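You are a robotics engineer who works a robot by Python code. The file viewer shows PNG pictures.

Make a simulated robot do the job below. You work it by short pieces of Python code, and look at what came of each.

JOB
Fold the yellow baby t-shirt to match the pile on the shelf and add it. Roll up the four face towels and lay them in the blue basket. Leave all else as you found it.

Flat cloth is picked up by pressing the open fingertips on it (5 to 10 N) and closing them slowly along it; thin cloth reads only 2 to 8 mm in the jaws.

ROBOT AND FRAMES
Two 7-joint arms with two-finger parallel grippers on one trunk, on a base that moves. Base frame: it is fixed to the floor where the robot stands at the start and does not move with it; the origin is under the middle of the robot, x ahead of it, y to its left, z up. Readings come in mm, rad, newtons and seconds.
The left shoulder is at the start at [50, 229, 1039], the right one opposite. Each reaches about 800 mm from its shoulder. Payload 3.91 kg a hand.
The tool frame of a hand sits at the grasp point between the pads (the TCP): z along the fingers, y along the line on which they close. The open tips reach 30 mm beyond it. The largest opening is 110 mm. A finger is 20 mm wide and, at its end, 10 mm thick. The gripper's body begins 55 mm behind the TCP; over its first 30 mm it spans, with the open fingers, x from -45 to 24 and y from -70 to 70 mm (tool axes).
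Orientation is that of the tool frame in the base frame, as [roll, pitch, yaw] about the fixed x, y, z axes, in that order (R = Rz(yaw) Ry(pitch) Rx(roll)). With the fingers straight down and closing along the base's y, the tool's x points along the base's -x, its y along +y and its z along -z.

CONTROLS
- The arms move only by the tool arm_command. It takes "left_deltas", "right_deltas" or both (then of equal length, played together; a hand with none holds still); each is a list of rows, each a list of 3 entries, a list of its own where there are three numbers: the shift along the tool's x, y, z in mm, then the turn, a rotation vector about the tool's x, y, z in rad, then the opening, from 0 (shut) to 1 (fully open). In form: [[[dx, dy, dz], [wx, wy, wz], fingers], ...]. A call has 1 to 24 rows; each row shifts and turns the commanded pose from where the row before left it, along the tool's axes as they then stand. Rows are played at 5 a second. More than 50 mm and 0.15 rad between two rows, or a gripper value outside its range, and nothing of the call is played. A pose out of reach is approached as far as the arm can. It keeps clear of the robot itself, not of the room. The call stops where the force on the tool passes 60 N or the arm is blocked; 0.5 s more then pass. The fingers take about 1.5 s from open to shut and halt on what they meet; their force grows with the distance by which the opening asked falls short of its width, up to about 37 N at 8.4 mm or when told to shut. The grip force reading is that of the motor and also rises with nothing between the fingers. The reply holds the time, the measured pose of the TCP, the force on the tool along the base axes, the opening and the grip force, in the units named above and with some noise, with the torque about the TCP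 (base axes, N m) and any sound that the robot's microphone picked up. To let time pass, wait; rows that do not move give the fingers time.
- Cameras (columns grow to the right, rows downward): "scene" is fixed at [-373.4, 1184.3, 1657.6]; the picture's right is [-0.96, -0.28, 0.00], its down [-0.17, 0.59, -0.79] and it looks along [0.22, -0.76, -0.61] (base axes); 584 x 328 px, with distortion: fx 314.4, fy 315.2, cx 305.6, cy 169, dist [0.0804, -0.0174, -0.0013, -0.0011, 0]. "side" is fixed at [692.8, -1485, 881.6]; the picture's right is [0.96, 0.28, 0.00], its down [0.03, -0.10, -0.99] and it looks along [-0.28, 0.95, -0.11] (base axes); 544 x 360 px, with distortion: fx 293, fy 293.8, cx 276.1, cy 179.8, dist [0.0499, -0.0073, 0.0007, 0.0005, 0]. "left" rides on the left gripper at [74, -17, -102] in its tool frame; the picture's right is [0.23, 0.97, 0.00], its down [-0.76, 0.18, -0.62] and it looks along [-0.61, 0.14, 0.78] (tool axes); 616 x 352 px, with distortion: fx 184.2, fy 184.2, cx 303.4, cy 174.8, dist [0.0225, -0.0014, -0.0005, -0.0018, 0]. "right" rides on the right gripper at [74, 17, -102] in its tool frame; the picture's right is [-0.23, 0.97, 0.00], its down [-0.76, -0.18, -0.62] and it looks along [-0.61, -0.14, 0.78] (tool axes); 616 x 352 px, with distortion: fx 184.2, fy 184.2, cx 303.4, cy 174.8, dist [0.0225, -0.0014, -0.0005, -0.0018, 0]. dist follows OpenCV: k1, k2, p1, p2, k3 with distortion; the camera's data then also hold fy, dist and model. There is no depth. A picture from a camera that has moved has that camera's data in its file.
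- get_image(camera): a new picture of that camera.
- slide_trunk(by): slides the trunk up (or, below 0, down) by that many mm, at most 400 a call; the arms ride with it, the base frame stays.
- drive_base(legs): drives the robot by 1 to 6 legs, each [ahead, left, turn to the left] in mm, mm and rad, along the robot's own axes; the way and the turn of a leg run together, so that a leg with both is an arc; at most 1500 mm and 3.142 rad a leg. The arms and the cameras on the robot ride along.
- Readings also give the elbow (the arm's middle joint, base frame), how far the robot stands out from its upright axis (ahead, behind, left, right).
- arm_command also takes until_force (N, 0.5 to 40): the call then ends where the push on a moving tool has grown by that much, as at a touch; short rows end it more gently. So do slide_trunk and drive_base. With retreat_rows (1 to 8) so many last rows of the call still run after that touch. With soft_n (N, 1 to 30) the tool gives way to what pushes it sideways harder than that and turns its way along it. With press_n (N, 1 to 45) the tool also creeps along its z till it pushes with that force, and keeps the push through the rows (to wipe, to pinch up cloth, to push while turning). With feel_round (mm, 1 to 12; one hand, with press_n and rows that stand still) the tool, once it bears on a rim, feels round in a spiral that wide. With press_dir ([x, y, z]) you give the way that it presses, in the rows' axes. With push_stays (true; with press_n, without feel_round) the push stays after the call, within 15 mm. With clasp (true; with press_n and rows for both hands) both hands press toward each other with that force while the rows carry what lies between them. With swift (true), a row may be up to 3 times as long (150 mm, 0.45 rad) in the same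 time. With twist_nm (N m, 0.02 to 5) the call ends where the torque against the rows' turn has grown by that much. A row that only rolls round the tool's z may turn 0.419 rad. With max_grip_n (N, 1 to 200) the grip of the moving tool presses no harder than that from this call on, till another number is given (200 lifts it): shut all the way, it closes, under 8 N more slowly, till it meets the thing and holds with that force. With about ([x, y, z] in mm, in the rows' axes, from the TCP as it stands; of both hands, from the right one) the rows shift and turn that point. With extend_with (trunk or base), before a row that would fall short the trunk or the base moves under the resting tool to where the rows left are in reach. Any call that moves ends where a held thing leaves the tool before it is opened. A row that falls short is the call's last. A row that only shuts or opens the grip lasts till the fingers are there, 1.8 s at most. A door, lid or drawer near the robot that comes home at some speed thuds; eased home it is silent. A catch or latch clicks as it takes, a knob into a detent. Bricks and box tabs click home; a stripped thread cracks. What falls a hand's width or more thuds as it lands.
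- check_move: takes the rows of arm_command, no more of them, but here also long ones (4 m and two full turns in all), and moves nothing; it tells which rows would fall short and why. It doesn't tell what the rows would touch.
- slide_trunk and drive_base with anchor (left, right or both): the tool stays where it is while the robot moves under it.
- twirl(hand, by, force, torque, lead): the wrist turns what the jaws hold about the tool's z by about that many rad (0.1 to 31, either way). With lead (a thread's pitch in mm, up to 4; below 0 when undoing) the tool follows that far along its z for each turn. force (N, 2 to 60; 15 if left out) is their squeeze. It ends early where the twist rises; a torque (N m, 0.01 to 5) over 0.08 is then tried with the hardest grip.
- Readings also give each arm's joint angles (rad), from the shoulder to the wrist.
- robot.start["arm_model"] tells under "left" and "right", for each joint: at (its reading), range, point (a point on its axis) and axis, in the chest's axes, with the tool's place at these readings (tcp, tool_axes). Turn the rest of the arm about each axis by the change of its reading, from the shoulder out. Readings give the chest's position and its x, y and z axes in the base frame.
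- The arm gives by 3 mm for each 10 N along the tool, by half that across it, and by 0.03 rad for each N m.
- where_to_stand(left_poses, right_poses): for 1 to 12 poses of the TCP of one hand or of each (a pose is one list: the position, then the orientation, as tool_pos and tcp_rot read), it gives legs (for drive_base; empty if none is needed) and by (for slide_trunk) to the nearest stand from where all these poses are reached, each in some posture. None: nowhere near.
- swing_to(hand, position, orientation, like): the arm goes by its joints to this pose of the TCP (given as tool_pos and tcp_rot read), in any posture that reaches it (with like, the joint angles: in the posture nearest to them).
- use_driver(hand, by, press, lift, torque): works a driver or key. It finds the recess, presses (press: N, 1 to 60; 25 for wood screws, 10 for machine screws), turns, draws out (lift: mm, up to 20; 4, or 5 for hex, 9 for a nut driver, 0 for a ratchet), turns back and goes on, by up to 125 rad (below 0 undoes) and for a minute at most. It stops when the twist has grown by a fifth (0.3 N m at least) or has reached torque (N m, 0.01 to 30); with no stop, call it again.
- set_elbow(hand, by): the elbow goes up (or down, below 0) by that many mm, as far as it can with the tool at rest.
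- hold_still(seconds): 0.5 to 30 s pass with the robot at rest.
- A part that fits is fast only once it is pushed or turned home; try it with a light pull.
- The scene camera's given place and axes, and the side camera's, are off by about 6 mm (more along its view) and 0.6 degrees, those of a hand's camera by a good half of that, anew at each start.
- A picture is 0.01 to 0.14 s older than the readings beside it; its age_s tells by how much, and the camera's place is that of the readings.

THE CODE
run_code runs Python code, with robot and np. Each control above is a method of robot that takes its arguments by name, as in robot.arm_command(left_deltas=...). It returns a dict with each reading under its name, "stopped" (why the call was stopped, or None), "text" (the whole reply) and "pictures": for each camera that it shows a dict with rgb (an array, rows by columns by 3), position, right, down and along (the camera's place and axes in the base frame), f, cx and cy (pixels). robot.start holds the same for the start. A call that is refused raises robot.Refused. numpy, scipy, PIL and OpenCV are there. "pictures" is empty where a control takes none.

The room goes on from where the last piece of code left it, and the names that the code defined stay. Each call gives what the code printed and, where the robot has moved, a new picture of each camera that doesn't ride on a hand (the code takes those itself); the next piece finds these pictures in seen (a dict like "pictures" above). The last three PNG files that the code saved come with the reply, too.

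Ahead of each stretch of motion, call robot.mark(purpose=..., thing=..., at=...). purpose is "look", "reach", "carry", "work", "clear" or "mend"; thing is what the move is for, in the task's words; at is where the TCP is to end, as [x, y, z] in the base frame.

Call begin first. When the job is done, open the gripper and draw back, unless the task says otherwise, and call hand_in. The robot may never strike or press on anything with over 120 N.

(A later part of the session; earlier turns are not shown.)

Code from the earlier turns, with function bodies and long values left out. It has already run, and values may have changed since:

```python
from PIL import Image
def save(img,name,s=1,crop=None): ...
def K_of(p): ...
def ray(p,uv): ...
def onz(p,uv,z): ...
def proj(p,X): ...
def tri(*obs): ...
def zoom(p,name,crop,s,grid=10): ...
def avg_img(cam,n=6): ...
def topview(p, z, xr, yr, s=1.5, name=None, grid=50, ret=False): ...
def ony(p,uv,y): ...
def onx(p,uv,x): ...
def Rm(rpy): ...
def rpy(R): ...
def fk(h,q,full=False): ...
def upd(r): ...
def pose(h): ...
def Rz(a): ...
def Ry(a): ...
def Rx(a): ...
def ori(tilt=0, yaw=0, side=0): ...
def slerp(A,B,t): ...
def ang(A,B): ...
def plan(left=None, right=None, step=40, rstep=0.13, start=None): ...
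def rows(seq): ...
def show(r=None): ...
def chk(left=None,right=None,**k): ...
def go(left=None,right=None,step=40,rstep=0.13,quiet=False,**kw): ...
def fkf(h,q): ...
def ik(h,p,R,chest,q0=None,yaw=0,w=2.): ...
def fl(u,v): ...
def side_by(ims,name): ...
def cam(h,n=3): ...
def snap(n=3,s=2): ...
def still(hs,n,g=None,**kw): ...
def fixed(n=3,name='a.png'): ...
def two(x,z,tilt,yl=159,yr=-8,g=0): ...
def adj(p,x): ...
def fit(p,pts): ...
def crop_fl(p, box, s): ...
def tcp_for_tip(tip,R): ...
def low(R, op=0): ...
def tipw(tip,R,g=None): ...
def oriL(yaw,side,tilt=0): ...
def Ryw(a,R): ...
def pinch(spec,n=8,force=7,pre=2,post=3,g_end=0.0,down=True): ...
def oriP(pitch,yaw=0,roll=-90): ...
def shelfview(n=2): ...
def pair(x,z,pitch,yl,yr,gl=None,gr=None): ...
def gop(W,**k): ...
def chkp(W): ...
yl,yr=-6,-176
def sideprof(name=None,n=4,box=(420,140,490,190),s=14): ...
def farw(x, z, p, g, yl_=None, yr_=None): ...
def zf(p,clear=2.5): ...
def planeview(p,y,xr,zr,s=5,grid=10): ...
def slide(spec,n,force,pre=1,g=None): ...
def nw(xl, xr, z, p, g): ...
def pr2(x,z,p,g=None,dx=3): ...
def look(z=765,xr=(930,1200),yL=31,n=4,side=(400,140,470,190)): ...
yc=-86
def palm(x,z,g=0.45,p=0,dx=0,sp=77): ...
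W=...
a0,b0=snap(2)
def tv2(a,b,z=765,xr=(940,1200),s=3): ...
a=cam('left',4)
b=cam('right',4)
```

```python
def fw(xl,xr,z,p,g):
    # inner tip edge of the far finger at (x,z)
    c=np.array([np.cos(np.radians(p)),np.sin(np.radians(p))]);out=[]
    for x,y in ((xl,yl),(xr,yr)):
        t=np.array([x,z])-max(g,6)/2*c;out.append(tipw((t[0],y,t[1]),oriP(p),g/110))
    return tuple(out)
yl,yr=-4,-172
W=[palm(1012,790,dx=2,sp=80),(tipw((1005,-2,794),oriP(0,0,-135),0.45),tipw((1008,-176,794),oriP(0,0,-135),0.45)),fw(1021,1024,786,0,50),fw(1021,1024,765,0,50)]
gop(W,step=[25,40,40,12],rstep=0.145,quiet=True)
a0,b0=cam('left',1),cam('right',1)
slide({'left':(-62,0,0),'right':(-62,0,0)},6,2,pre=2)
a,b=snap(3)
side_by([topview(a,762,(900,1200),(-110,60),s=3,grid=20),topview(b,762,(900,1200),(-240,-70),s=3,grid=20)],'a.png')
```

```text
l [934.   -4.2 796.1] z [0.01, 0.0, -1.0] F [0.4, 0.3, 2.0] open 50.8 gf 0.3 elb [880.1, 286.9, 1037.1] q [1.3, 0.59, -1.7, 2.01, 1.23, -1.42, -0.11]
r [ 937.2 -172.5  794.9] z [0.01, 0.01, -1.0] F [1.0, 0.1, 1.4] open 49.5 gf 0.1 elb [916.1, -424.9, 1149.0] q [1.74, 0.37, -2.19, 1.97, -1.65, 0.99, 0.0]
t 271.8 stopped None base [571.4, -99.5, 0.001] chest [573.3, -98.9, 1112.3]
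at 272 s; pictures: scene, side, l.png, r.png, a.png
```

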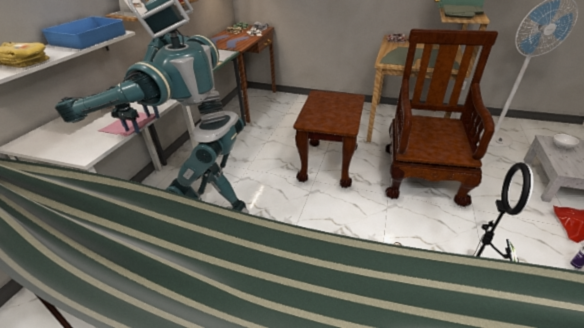

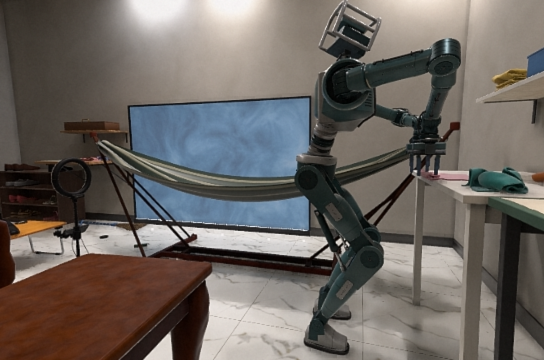

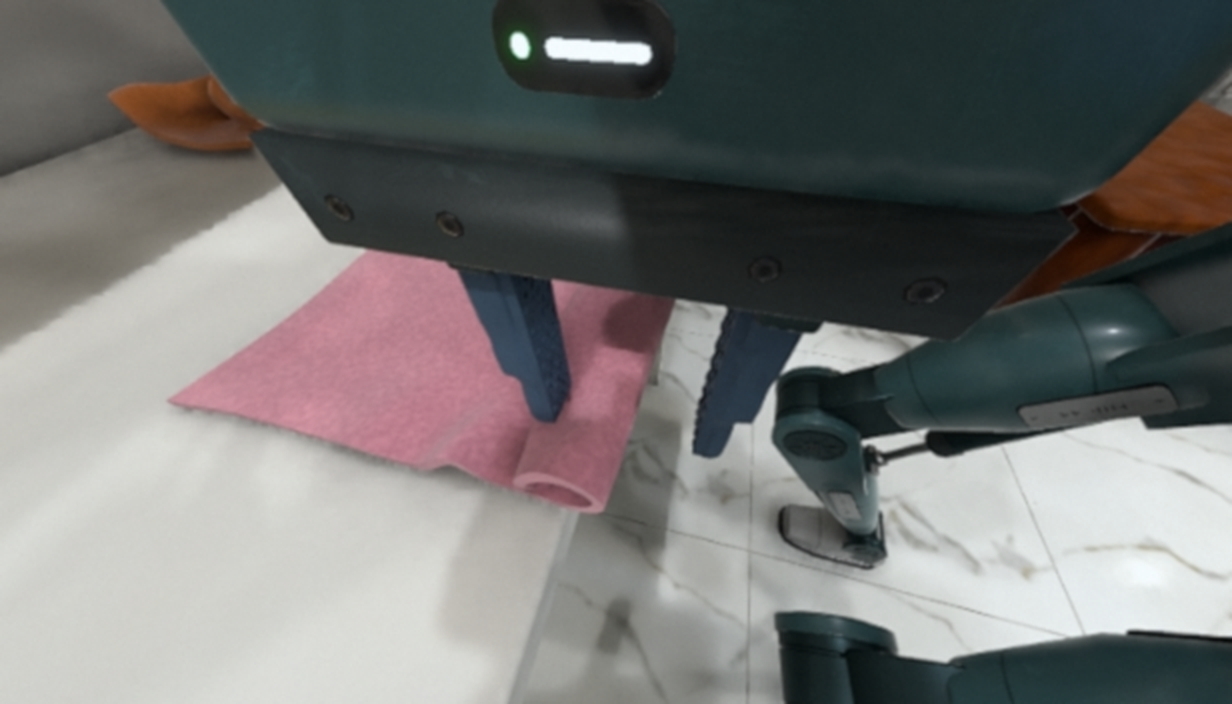

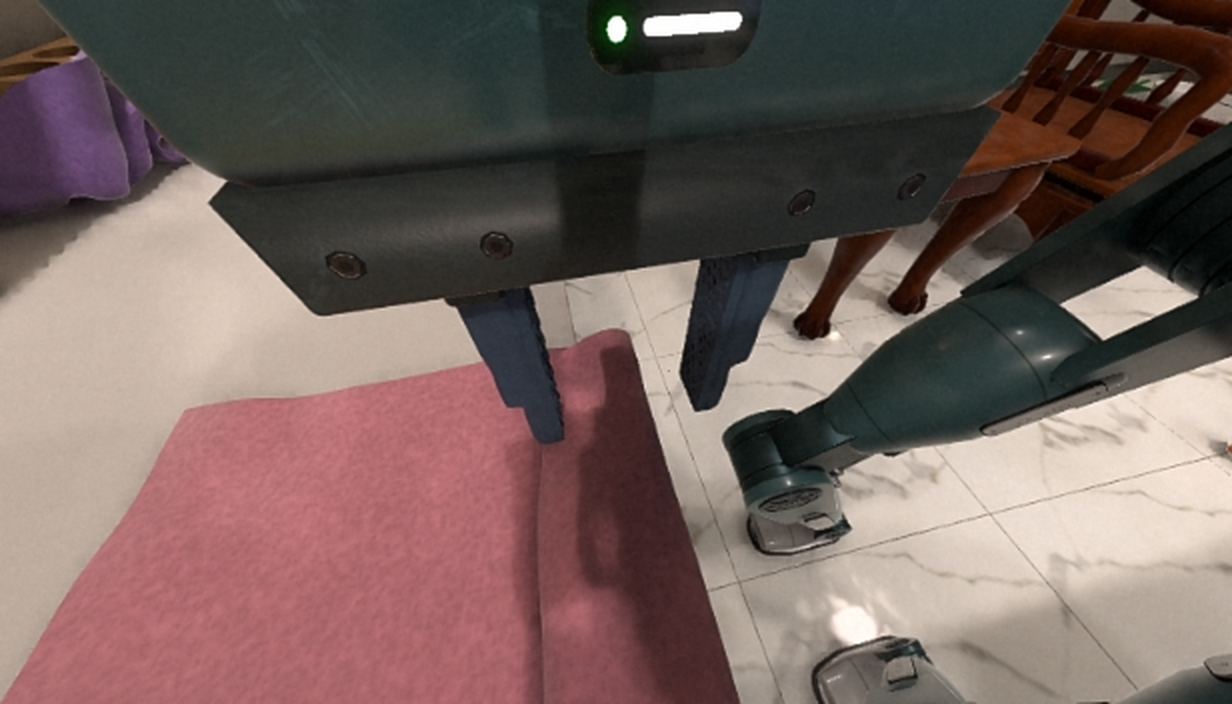

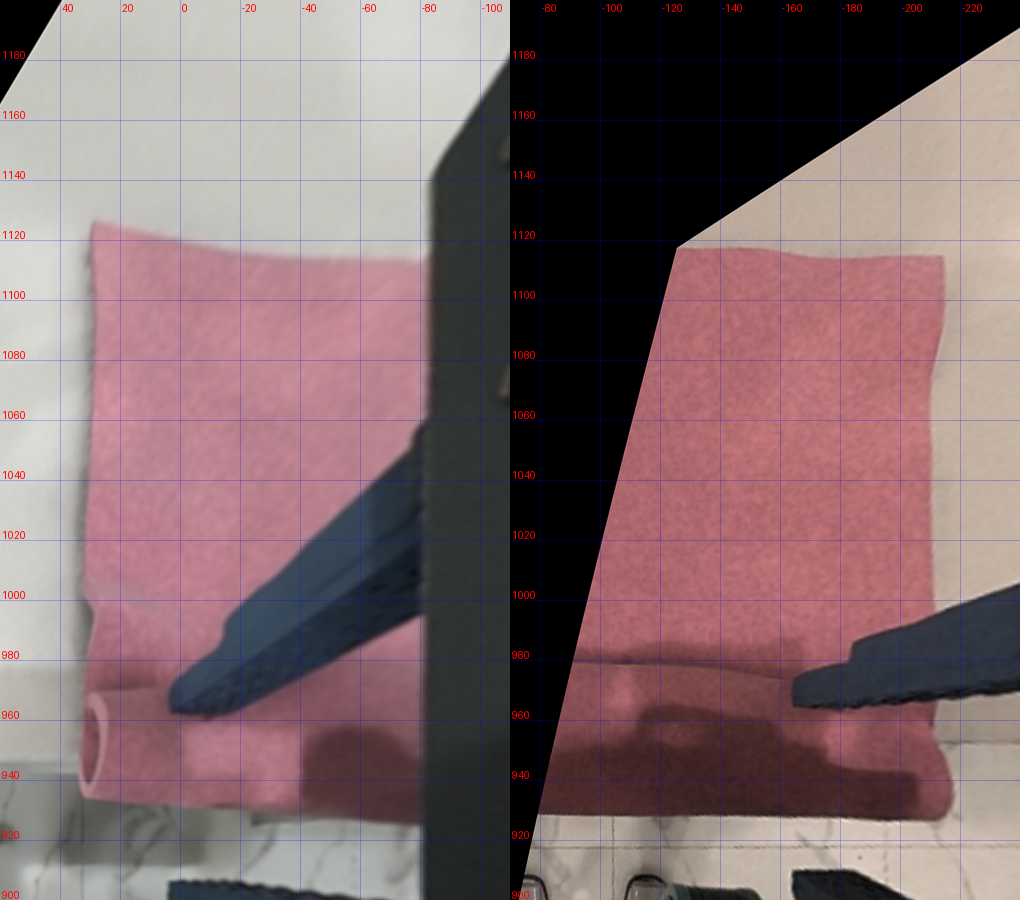

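```python
W=[fw(958,961,765.5,20,50),fw(956,960,766,50,44),fw(955,960,767,50,24),fw(956,961,770,50,8),fw(956,961,771,50,0)]
gop(W,step=[20,20,5,4,4],rstep=0.145,quiet=True)
r=still(['left','right'],1);show()
a0,b0=cam('left',1),cam('right',1)
gop([pr2(957,783,25,dx=4),pr2(964,789,0,dx=4),pr2(975,786,-25,dx=4),pr2(983,778,-46,dx=4)],rstep=0.145)
a,b=snap(3)
side_by([crop_fl(a0,(440,280,800,600),4),crop_fl(b0,(440,280,800,600),4)],'b.png')
side_by([crop_fl(a,(460,300,780,600),5),sideprof(box=(410,145,470,190),s=14)],'a.png')
```

```text
l [930.5  -3.2 787.4] z [0.76, 0.0, -0.65] F [0.7, 0.3, 0.6] open 7.0 gf 32.2 elb [870.9, 273.1, 991.0] q [1.15, 0.53, -2.04, 2.28, 0.03, -1.68, 0.4]
r [ 935.4 -171.8  787.3] z [0.76, 0.0, -0.65] F [0.3, 0.5, 0.0] open 8.8 gf 7.3 elb [929.9, -371.0, 1086.9] q [1.54, 0.18, -2.38, 2.23, -2.82, 1.61, 0.87]
t 275.2 stopped None base [571.4, -99.5, 0.001] chest [573.4, -98.8, 1112.2]
left rows 14 err [ 0.1 -0.7 -0.3] ang 0.007
right rows 14 err [0.6 0.3 0.4] ang 0.006
l [1004.7   -4.7  798.5] z [-0.72, 0.0, -0.7] F [0.2, -0.3, 0.5] open 6.6 gf 30.8 elb [912.1, 174.0, 1008.9] q [1.23, 0.2, -1.55, 0.91, 1.86, -1.93, -0.81]
r [1009.2 -171.7  799.2] z [-0.72, -0.0, -0.7] F [0.2, -0.5, -0.1] open 8.8 gf 7.4 elb [927.0, -343.0, 1049.9] q [1.39, 0.11, -1.95, 0.84, -0.92, 1.78, -0.89]
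t 278.7 stopped None base [571.4, -99.5, 0.001] chest [573.5, -98.9, 1112.2]
at 279 s; pictures: scene, side, r.png, b.png, a.png
```

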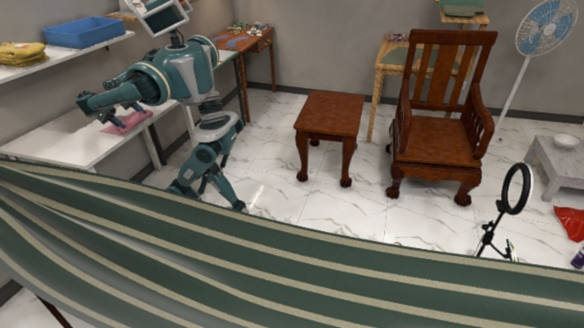

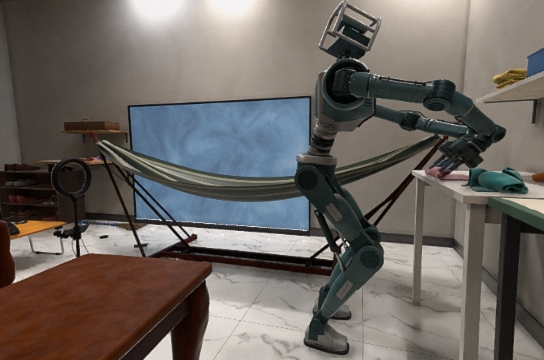

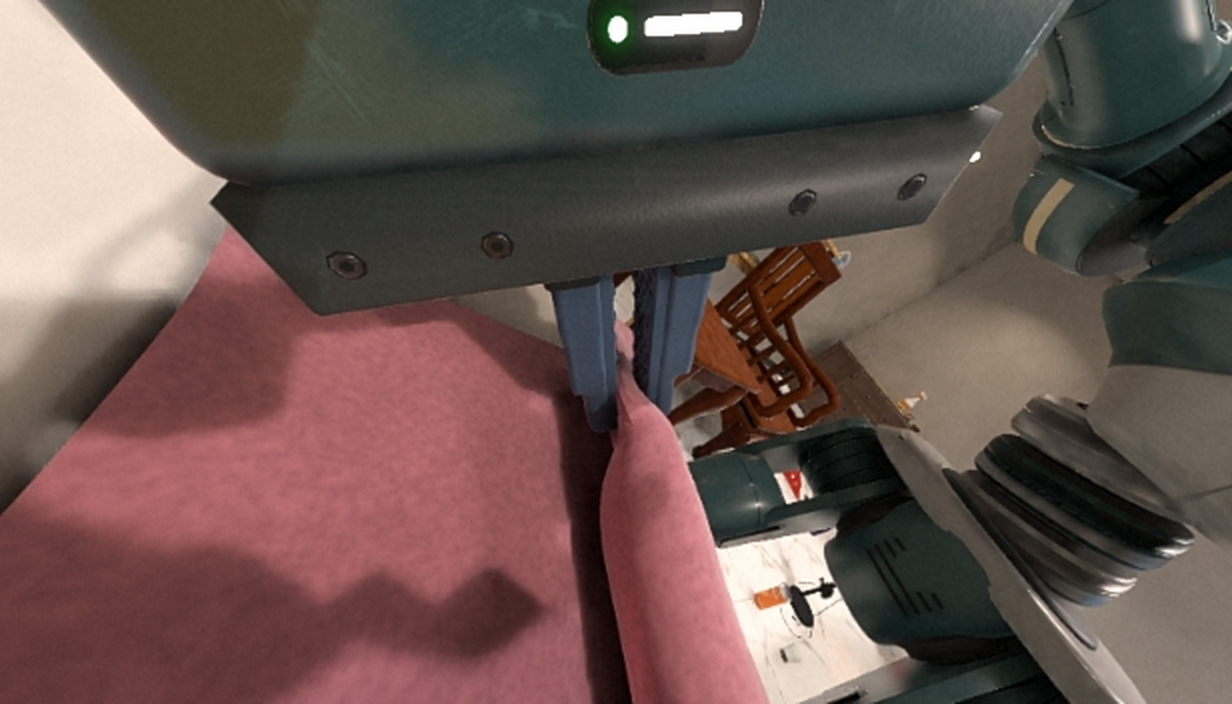

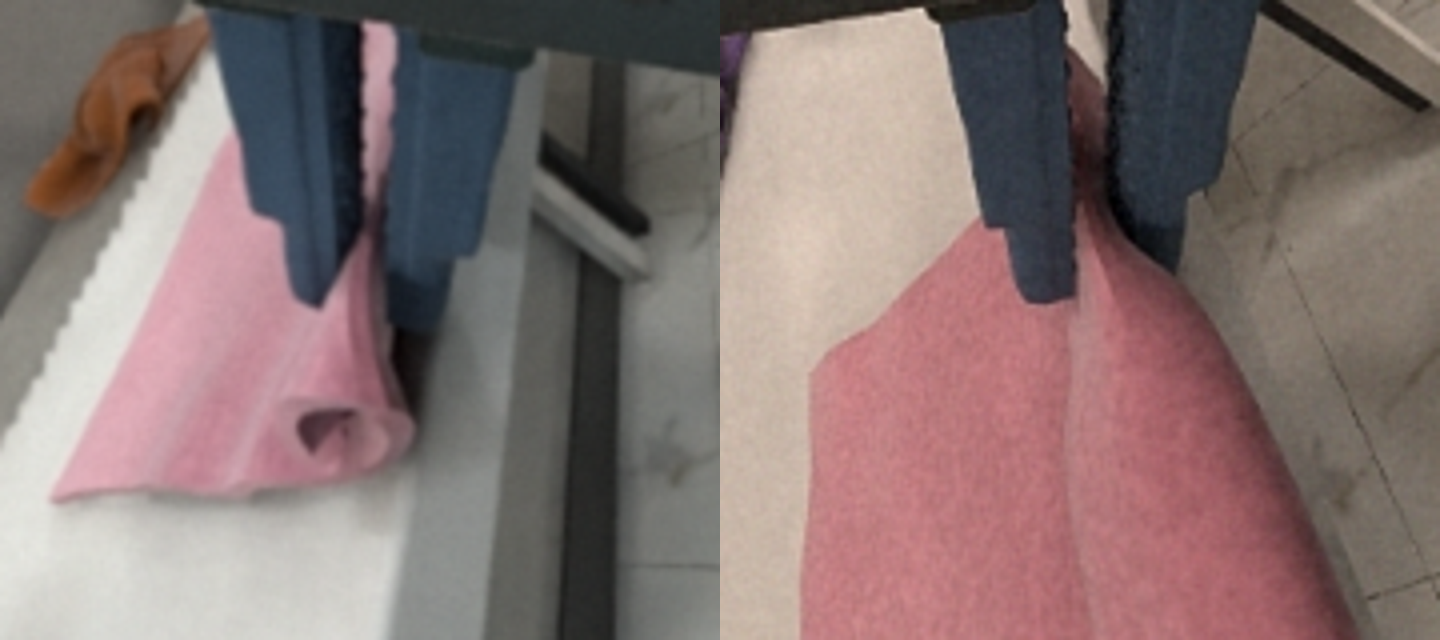

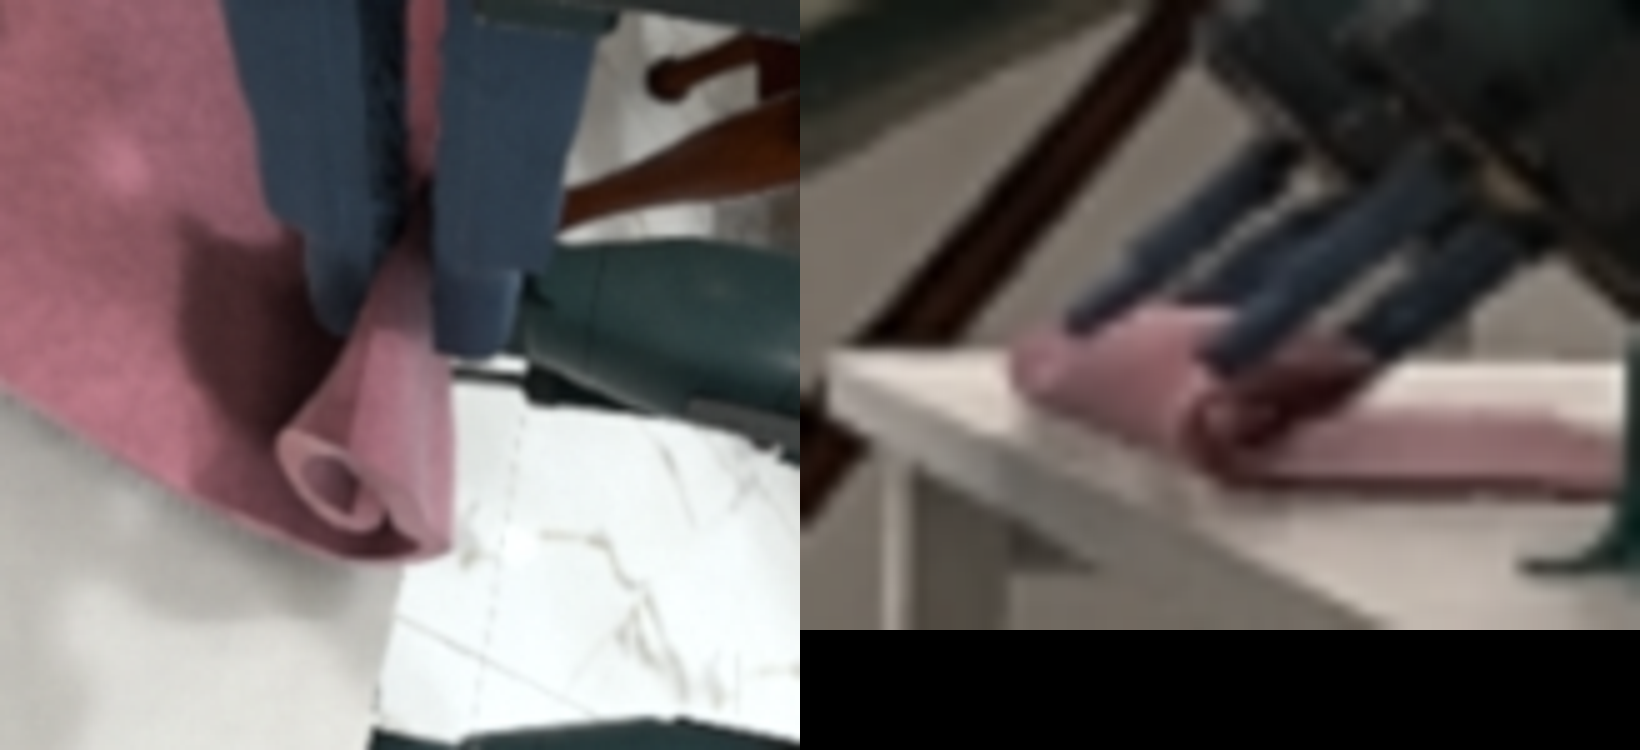

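```python
gop([pr2(994,776,-46,dx=4),pr2(996,778,-46,0.17,dx=4),pr2(1016,795,-38,0.25,dx=4),pr2(1005,806,-10,0.4,dx=4)],step=[6,6,9,20],rstep=0.145)
a,b=snap(3)
side_by([topview(a,765,(900,1200),(-110,60),s=3,grid=20),topview(b,765,(900,1200),(-240,-70),s=3,grid=20)],'a.png')
side_by([crop_fl(a,(560,460,760,620),8),sideprof(box=(410,145,470,190),s=14)],'b.png')
```

```text
left rows 10 err [ 0.6 -0.1  0.4] ang 0.004
right rows 10 err [ 0.1 -0.3 -0. ] ang 0.007
l [1010.8   -4.1  835.9] z [-0.18, -0.0, -0.98] F [0.0, -0.2, 0.3] open 43.8 gf 0.1 elb [902.2, 258.9, 1064.1] q [1.42, 0.49, -1.63, 1.62, 1.59, -1.52, -0.44]
r [1014.3 -172.3  835.5] z [-0.18, -0.0, -0.98] F [0.3, 0.0, -0.2] open 44.4 gf 0.1 elb [918.9, -420.1, 1133.1] q [1.69, 0.36, -2.0, 1.57, -1.29, 1.26, -0.46]
t 281.1 stopped None base [571.4, -99.5, 0.001] chest [573.3, -98.9, 1106.1]
at 281 s; pictures: scene, side, r.png, a.png, b.png
```

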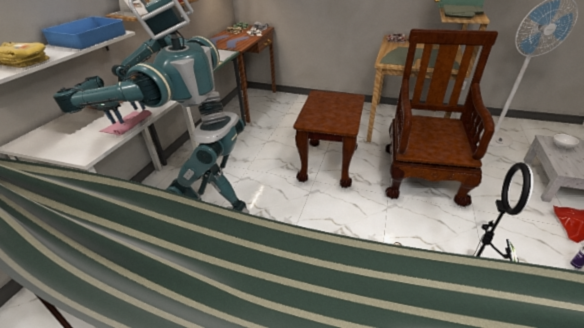

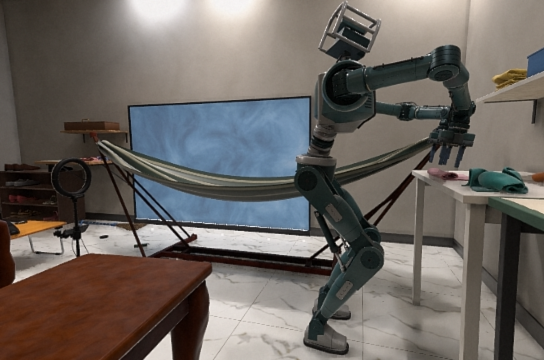

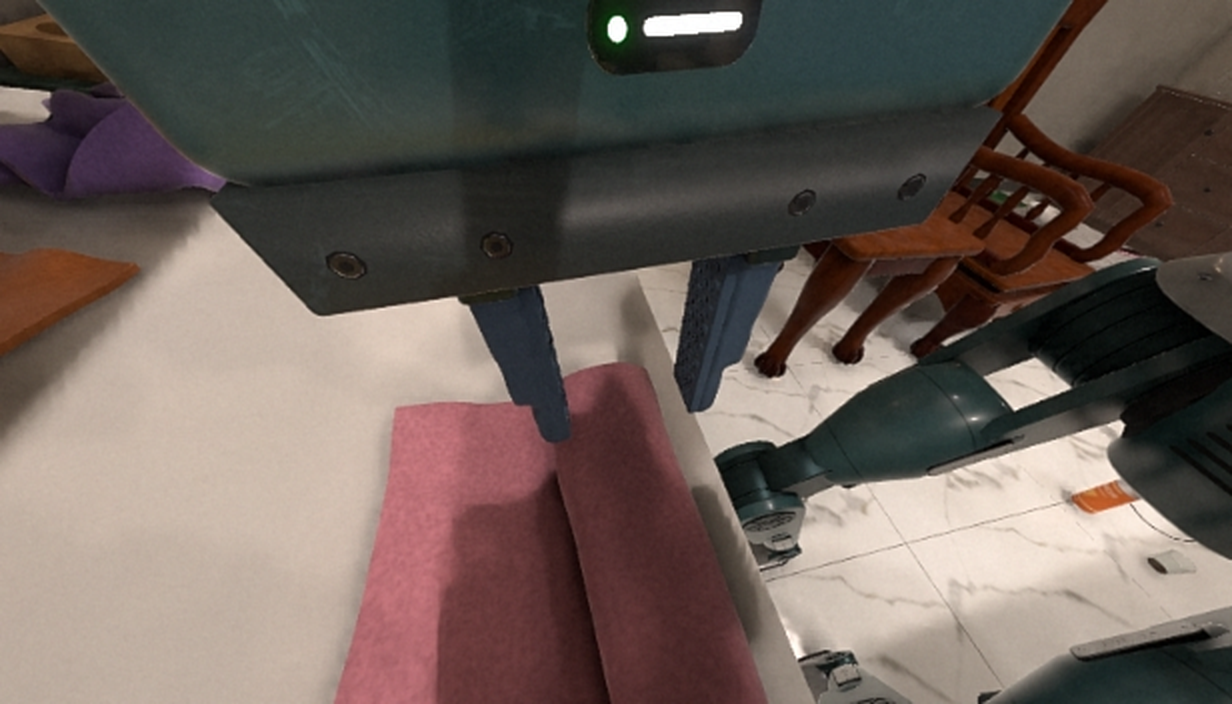

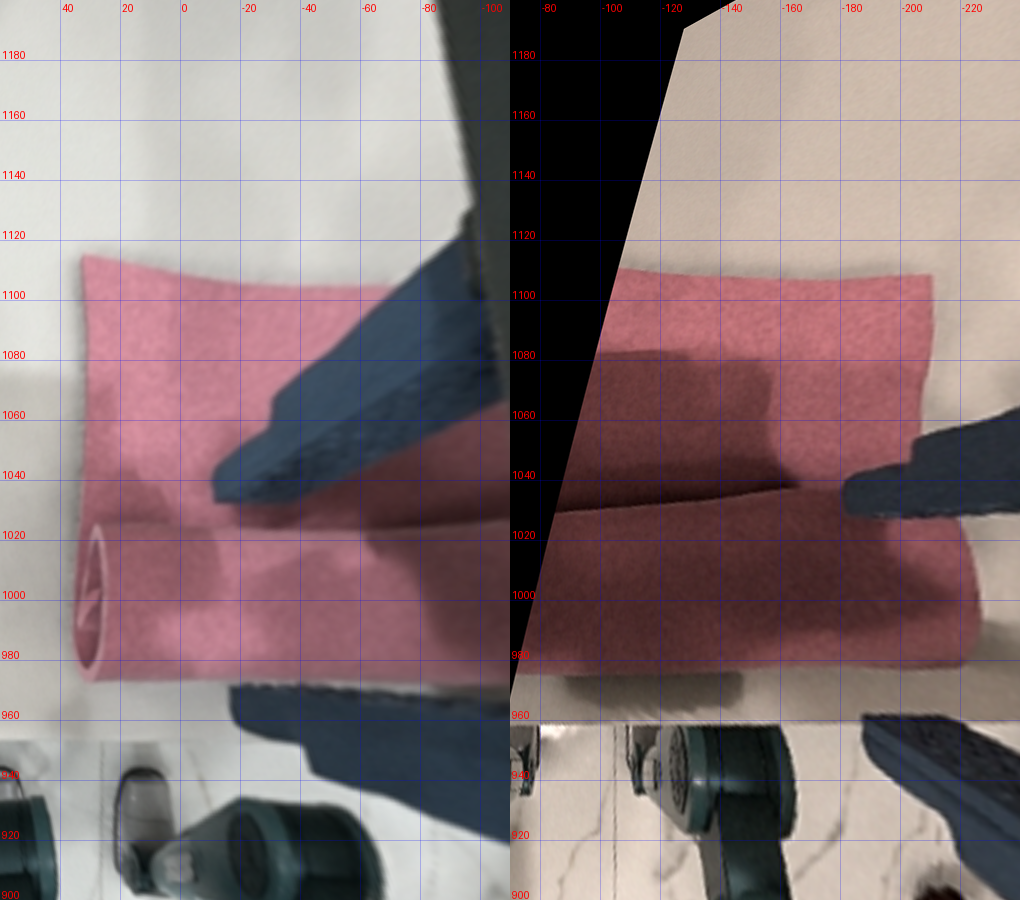

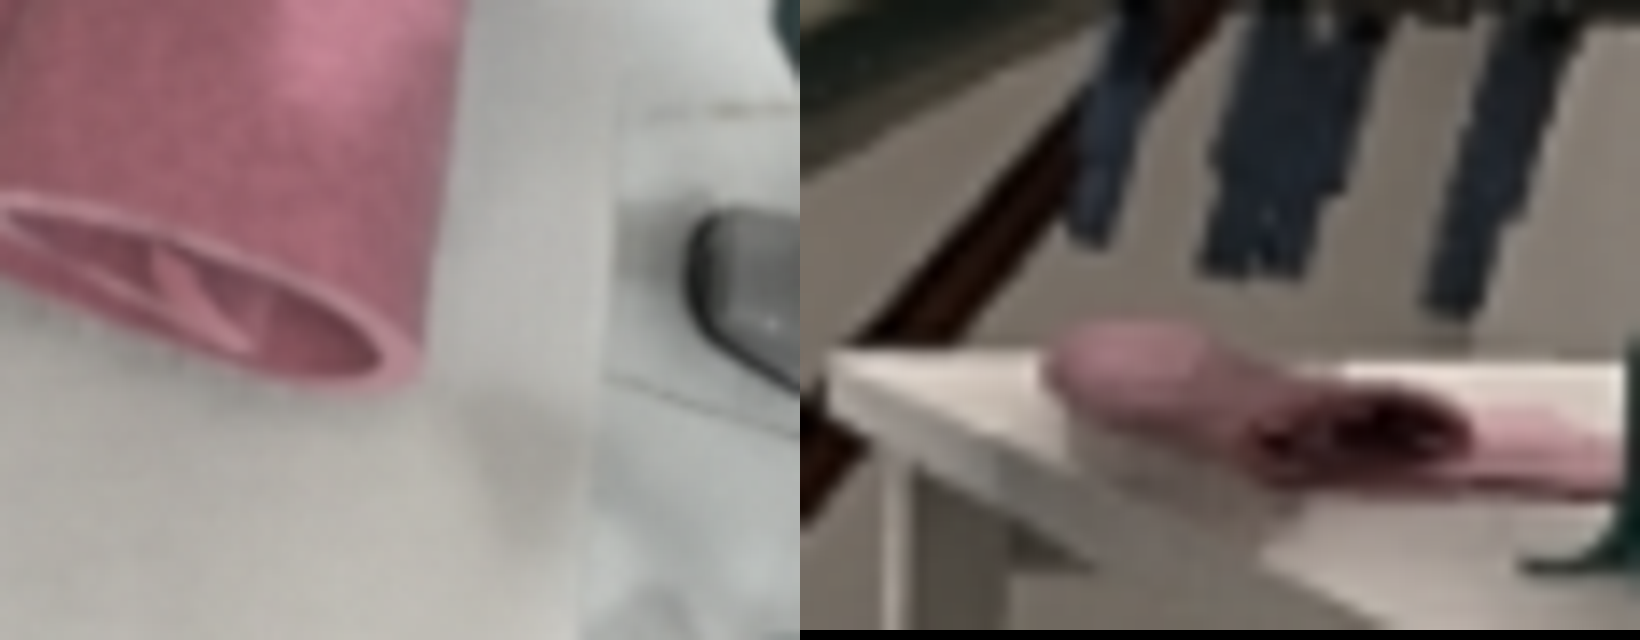

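```python
EL,ER=948,953.5
def clampW(xl,xr,zt,g=50):
    # land the far fingertips at xl,xr on the roll (top of pressed layers zt), draw to the edge and close from below
    return [fw(xl,xr,zt+16,0,g),fw(xl,xr,zt,0,g),fw(EL+8,ER+7,zt,28,g),fw(EL+7,ER+6.5,zt+0.5,50,44),fw(EL+7,ER+6.5,zt+1.5,50,26),fw(EL+8,ER+7,zt+4,50,10),fw(EL+8,ER+7,zt+5,50,0)],[30,9,12,20,5,4,4]
W,st=clampW(996,1000,767.5)
W2=[pr2(970,785,25,dx=4),pr2(984,789,0,dx=4),pr2(996,787,-25,dx=4),pr2(1003,781,-45,dx=4)]
W3=[fw(1014,1018,776,-42,24),fw(1034,1038,777,-30,40),fw(1050,1054,786,-12,50),fw(1040,1044,806,0,50)]
chkp(W+W2+W3)
gop(W,step=st,rstep=0.145,quiet=True)
r=still(['left','right'],1);show()
a0,b0=cam('left',1),cam('right',1)
gop(W2,rstep=0.145)
a,b=snap(3)
side_by([crop_fl(a0,(440,280,800,600),4),crop_fl(b0,(440,280,800,600),4)],'b.png')
side_by([crop_fl(a,(460,300,780,600),5),sideprof(box=(410,145,470,190),s=14)],'a.png')
```

```text
every row is in reach
l [930.9  -3.8 790.1] z [0.77, 0.0, -0.64] F [0.4, 0.2, 1.5] open 6.8 gf 20.2 elb [881.1, 267.0, 1000.0] q [1.22, 0.51, -2.08, 2.3, 0.07, -1.7, 0.45]
r [ 935.6 -172.   789.9] z [0.76, 0.0, -0.65] F [0.7, 0.6, 0.0] open 7.5 gf 27.7 elb [931.0, -368.9, 1091.9] q [1.57, 0.18, -2.39, 2.25, -2.79, 1.6, 0.88]
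t 285.4 stopped None base [571.4, -99.5, 0.001] chest [573.1, -98.9, 1105.7]
left rows 15 err [0.1 0.2 0.1] ang 0.008
right rows 15 err [0.2 0.8 0.2] ang 0.004
l [1024.3   -3.8  802.3] z [-0.71, 0.0, -0.71] F [0.0, -0.8, 1.1] open 4.8 gf 36.9 elb [920.0, 159.0, 1020.1] q [1.29, 0.15, -1.64, 0.8, 1.93, -1.92, -0.89]
r [1028.4 -171.2  802.4] z [-0.71, -0.0, -0.71] F [-0.2, -0.2, 0.5] open 5.1 gf 37.1 elb [928.0, -323.1, 1048.0] q [1.4, 0.04, -1.98, 0.7, -0.9, 1.83, -0.96]
t 288.9 stopped None base [571.4, -99.5, 0.001] chest [572.9, -98.9, 1106.6]
at 289 s; pictures: scene, side, r.png, b.png, a.png
```

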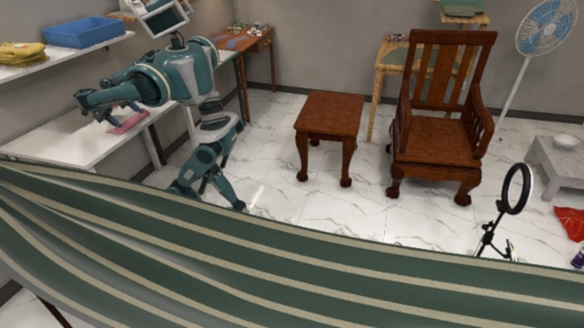

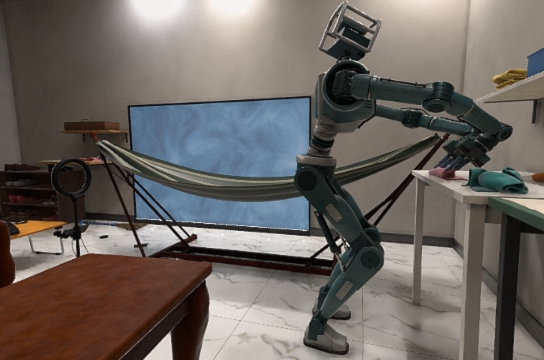

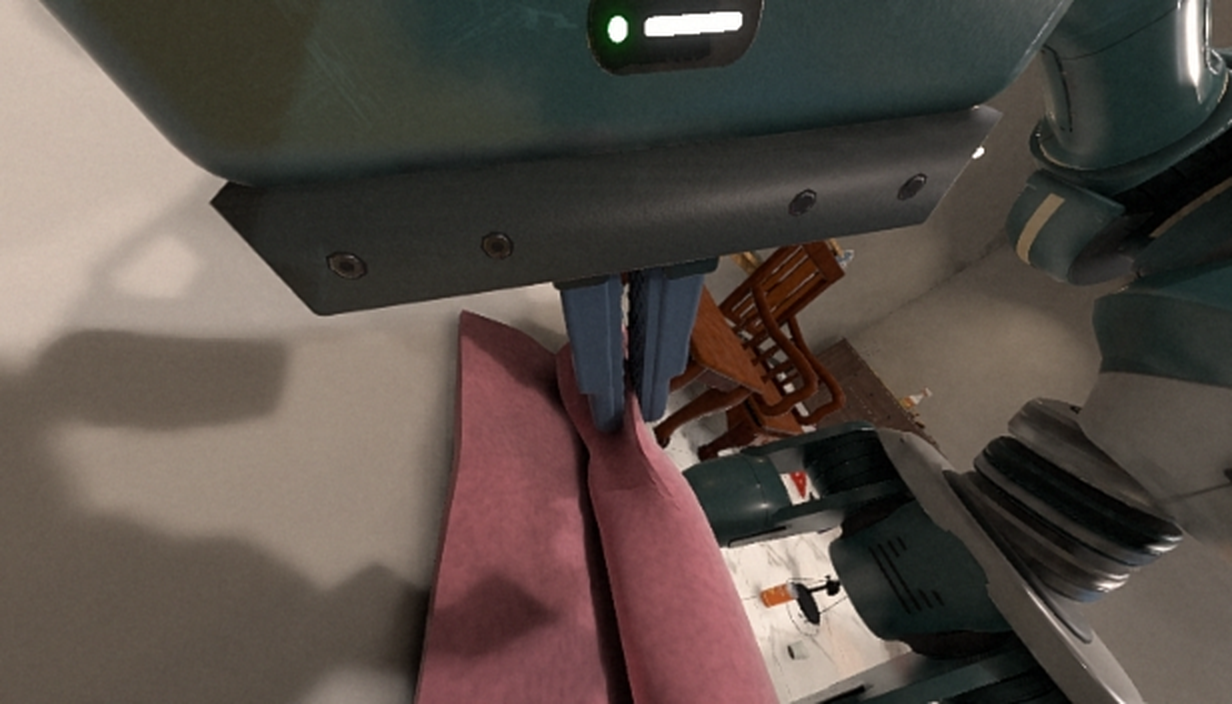

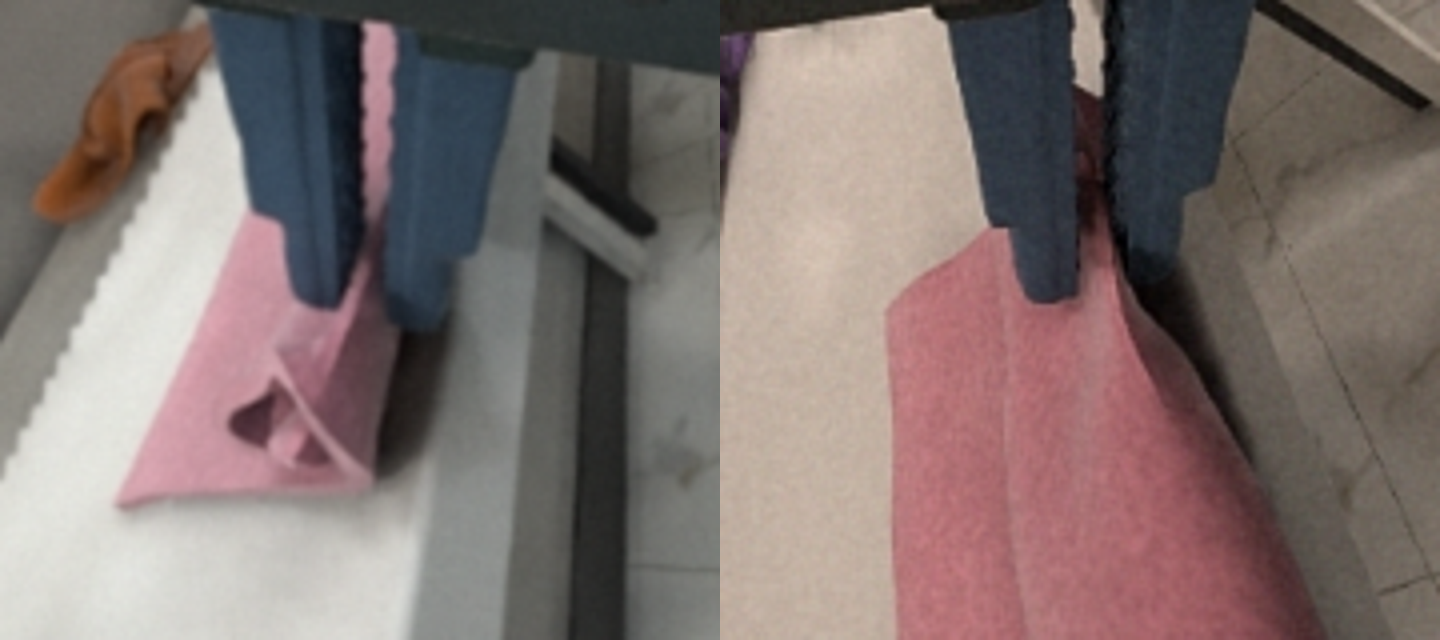

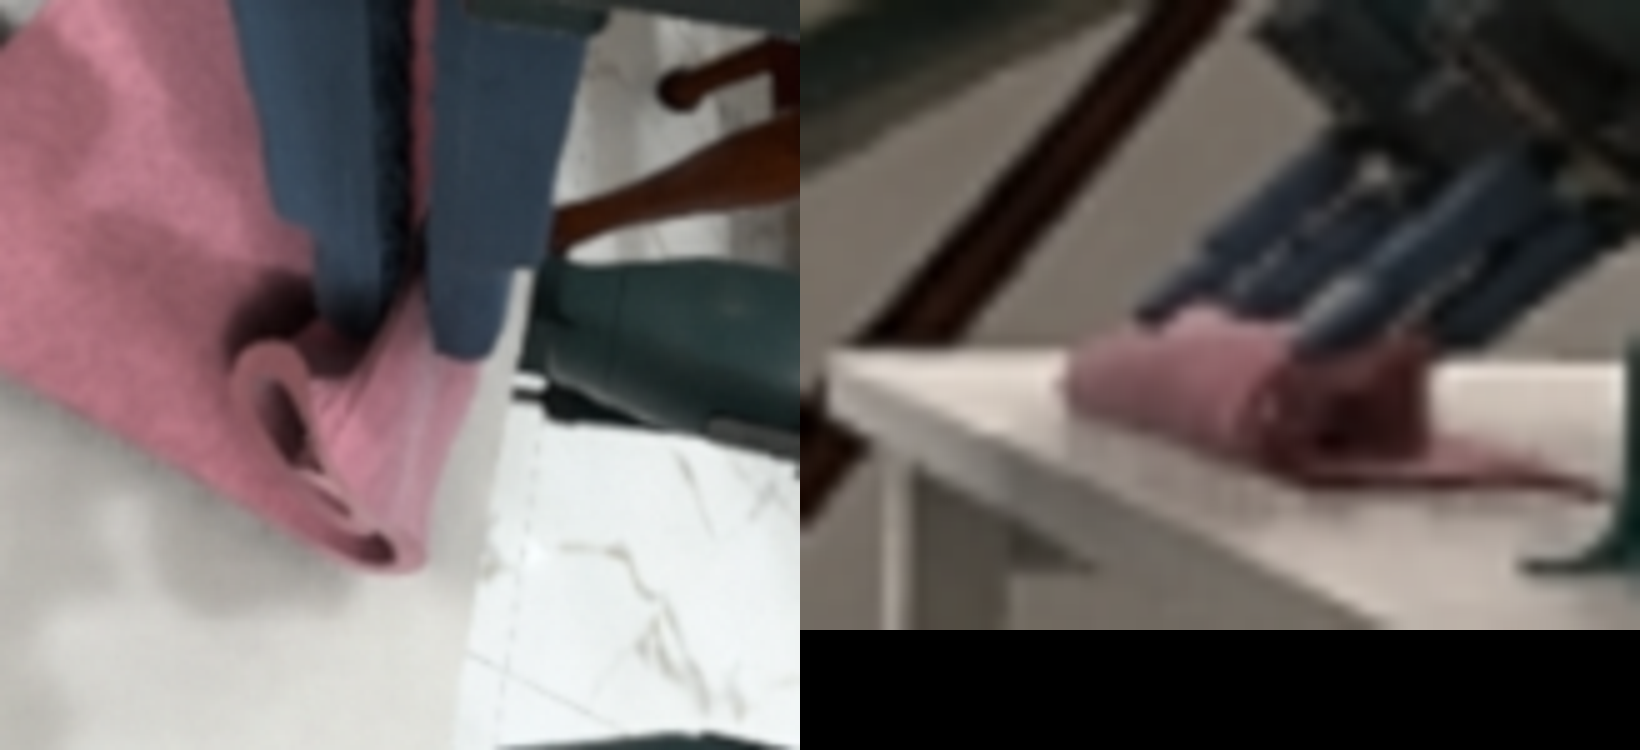

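```python
a,b=snap(5)
side_by([topview(a,760,(930,1130),(-110,60),s=3,grid=20),topview(b,760,(930,1130),(-240,-70),s=3,grid=20)],'a.png')
side_by([planeview(a,31,(950,1090),(735,825),s=7),sideprof(box=(420,150,470,185),s=16,n=8)],'b.png')
S=avg_img('scene',6)
Image.fromarray(S['rgb']).crop((85,95,165,145)).resize((1280,800),Image.BICUBIC).save('c.png')
```

```text
at 289 s; pictures: a.png, b.png, c.png
```

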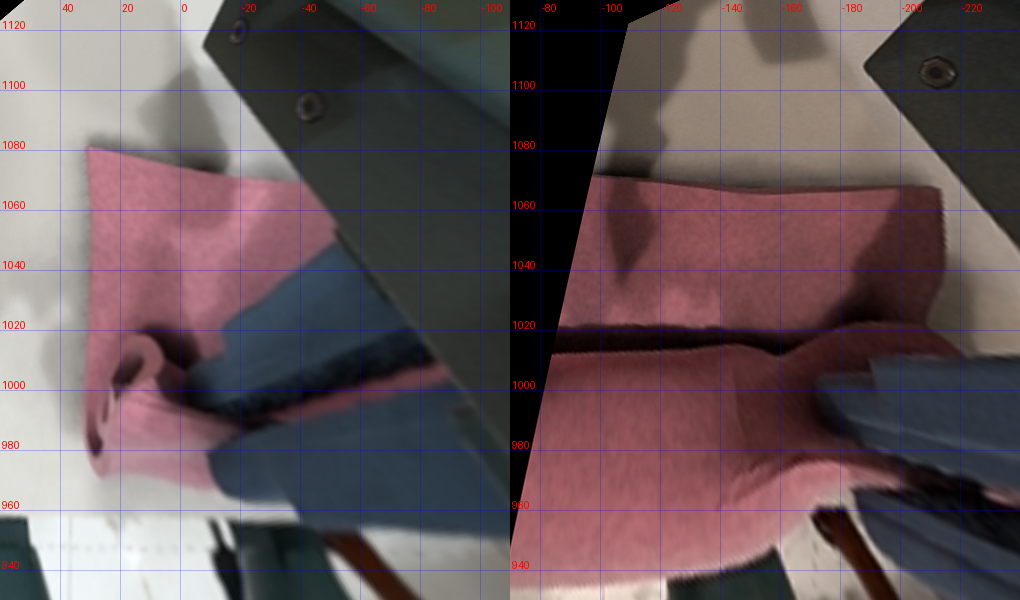

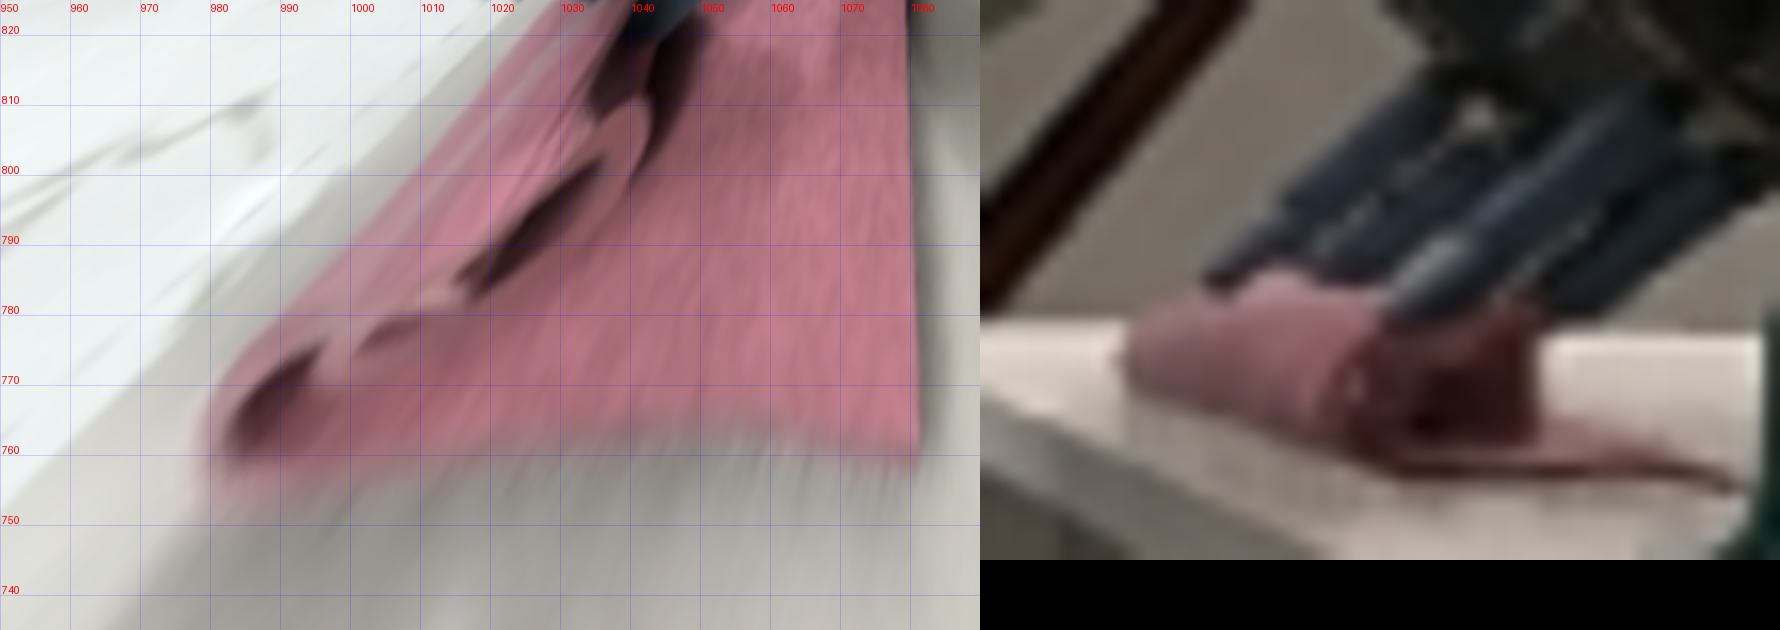

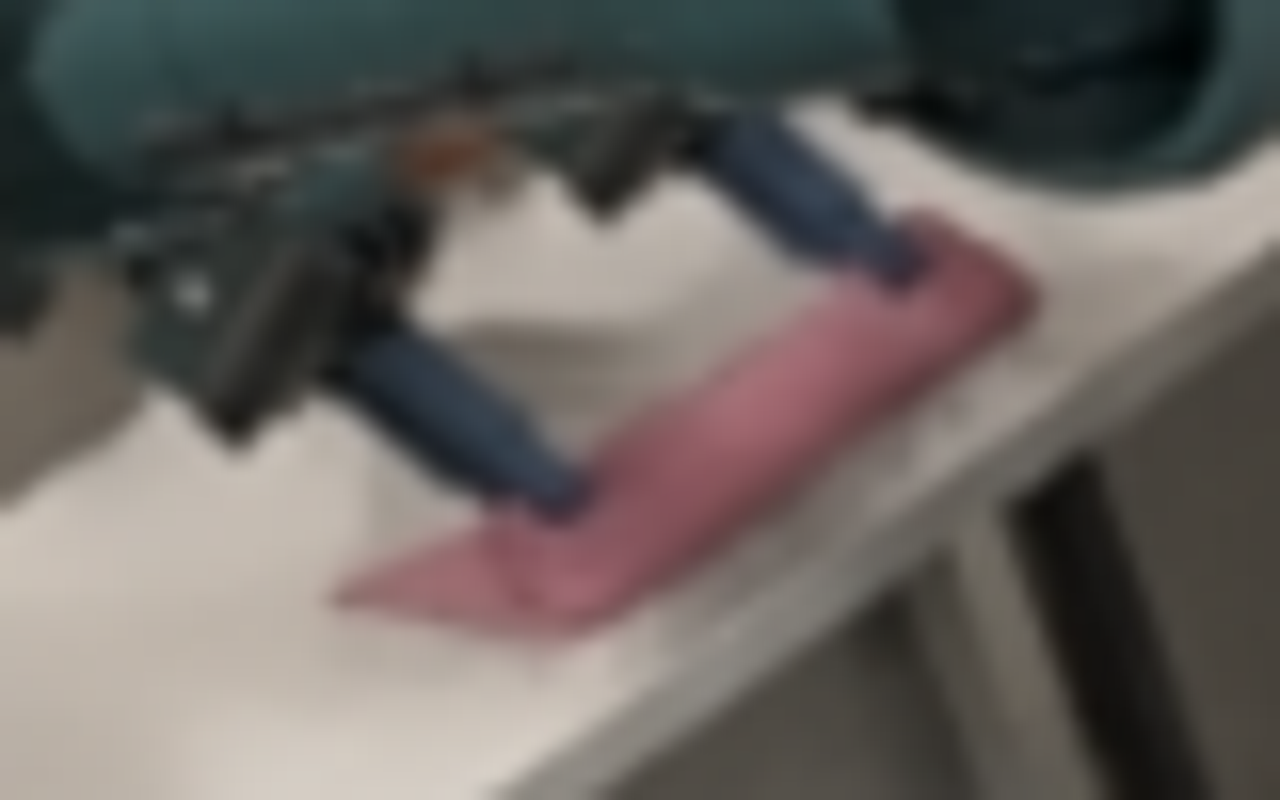

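```python
W2=[pr2(1006,799,-25,dx=4),pr2(1022,799,-25,dx=4),pr2(1038,791,-28,dx=4),pr2(1048,778,-30,dx=4)]
chkp(W2)
gop(W2[:2],step=7,quiet=True)
a0,b0=cam('left',1),cam('right',1);s0=sideprof(box=(420,145,480,190),s=12,n=1)
gop(W2[2:],step=7)
a,b=snap(3)
side_by([crop_fl(a0,(460,300,780,640),5),s0],'b.png')
side_by([crop_fl(a,(460,300,780,640),5),sideprof(box=(420,145,480,190),s=12)],'a.png')
```

```text
every row is in reach
left rows 6 err [-0.1  0.  -0.4] ang 0.007
right rows 6 err [ 0.  -0.3  0.1] ang 0.009
l [1062.9   -4.   803.6] z [-0.5, -0.0, -0.87] F [-0.5, -0.9, 2.0] open 4.6 gf 37.1 elb [923.1, 172.1, 1038.1] q [1.35, 0.2, -1.65, 0.89, 1.82, -1.74, -0.87]
r [1067.  -172.3  804.1] z [-0.49, -0.0, -0.87] F [-0.2, 0.6, 1.4] open 4.6 gf 37.1 elb [932.0, -337.0, 1073.2] q [1.49, 0.09, -2.0, 0.81, -1.0, 1.61, -0.93]
t 292.4 stopped None base [571.4, -99.5, 0.001] chest [573.0, -99.0, 1105.8]
at 292 s; pictures: scene, side, r.png, b.png, a.png
```

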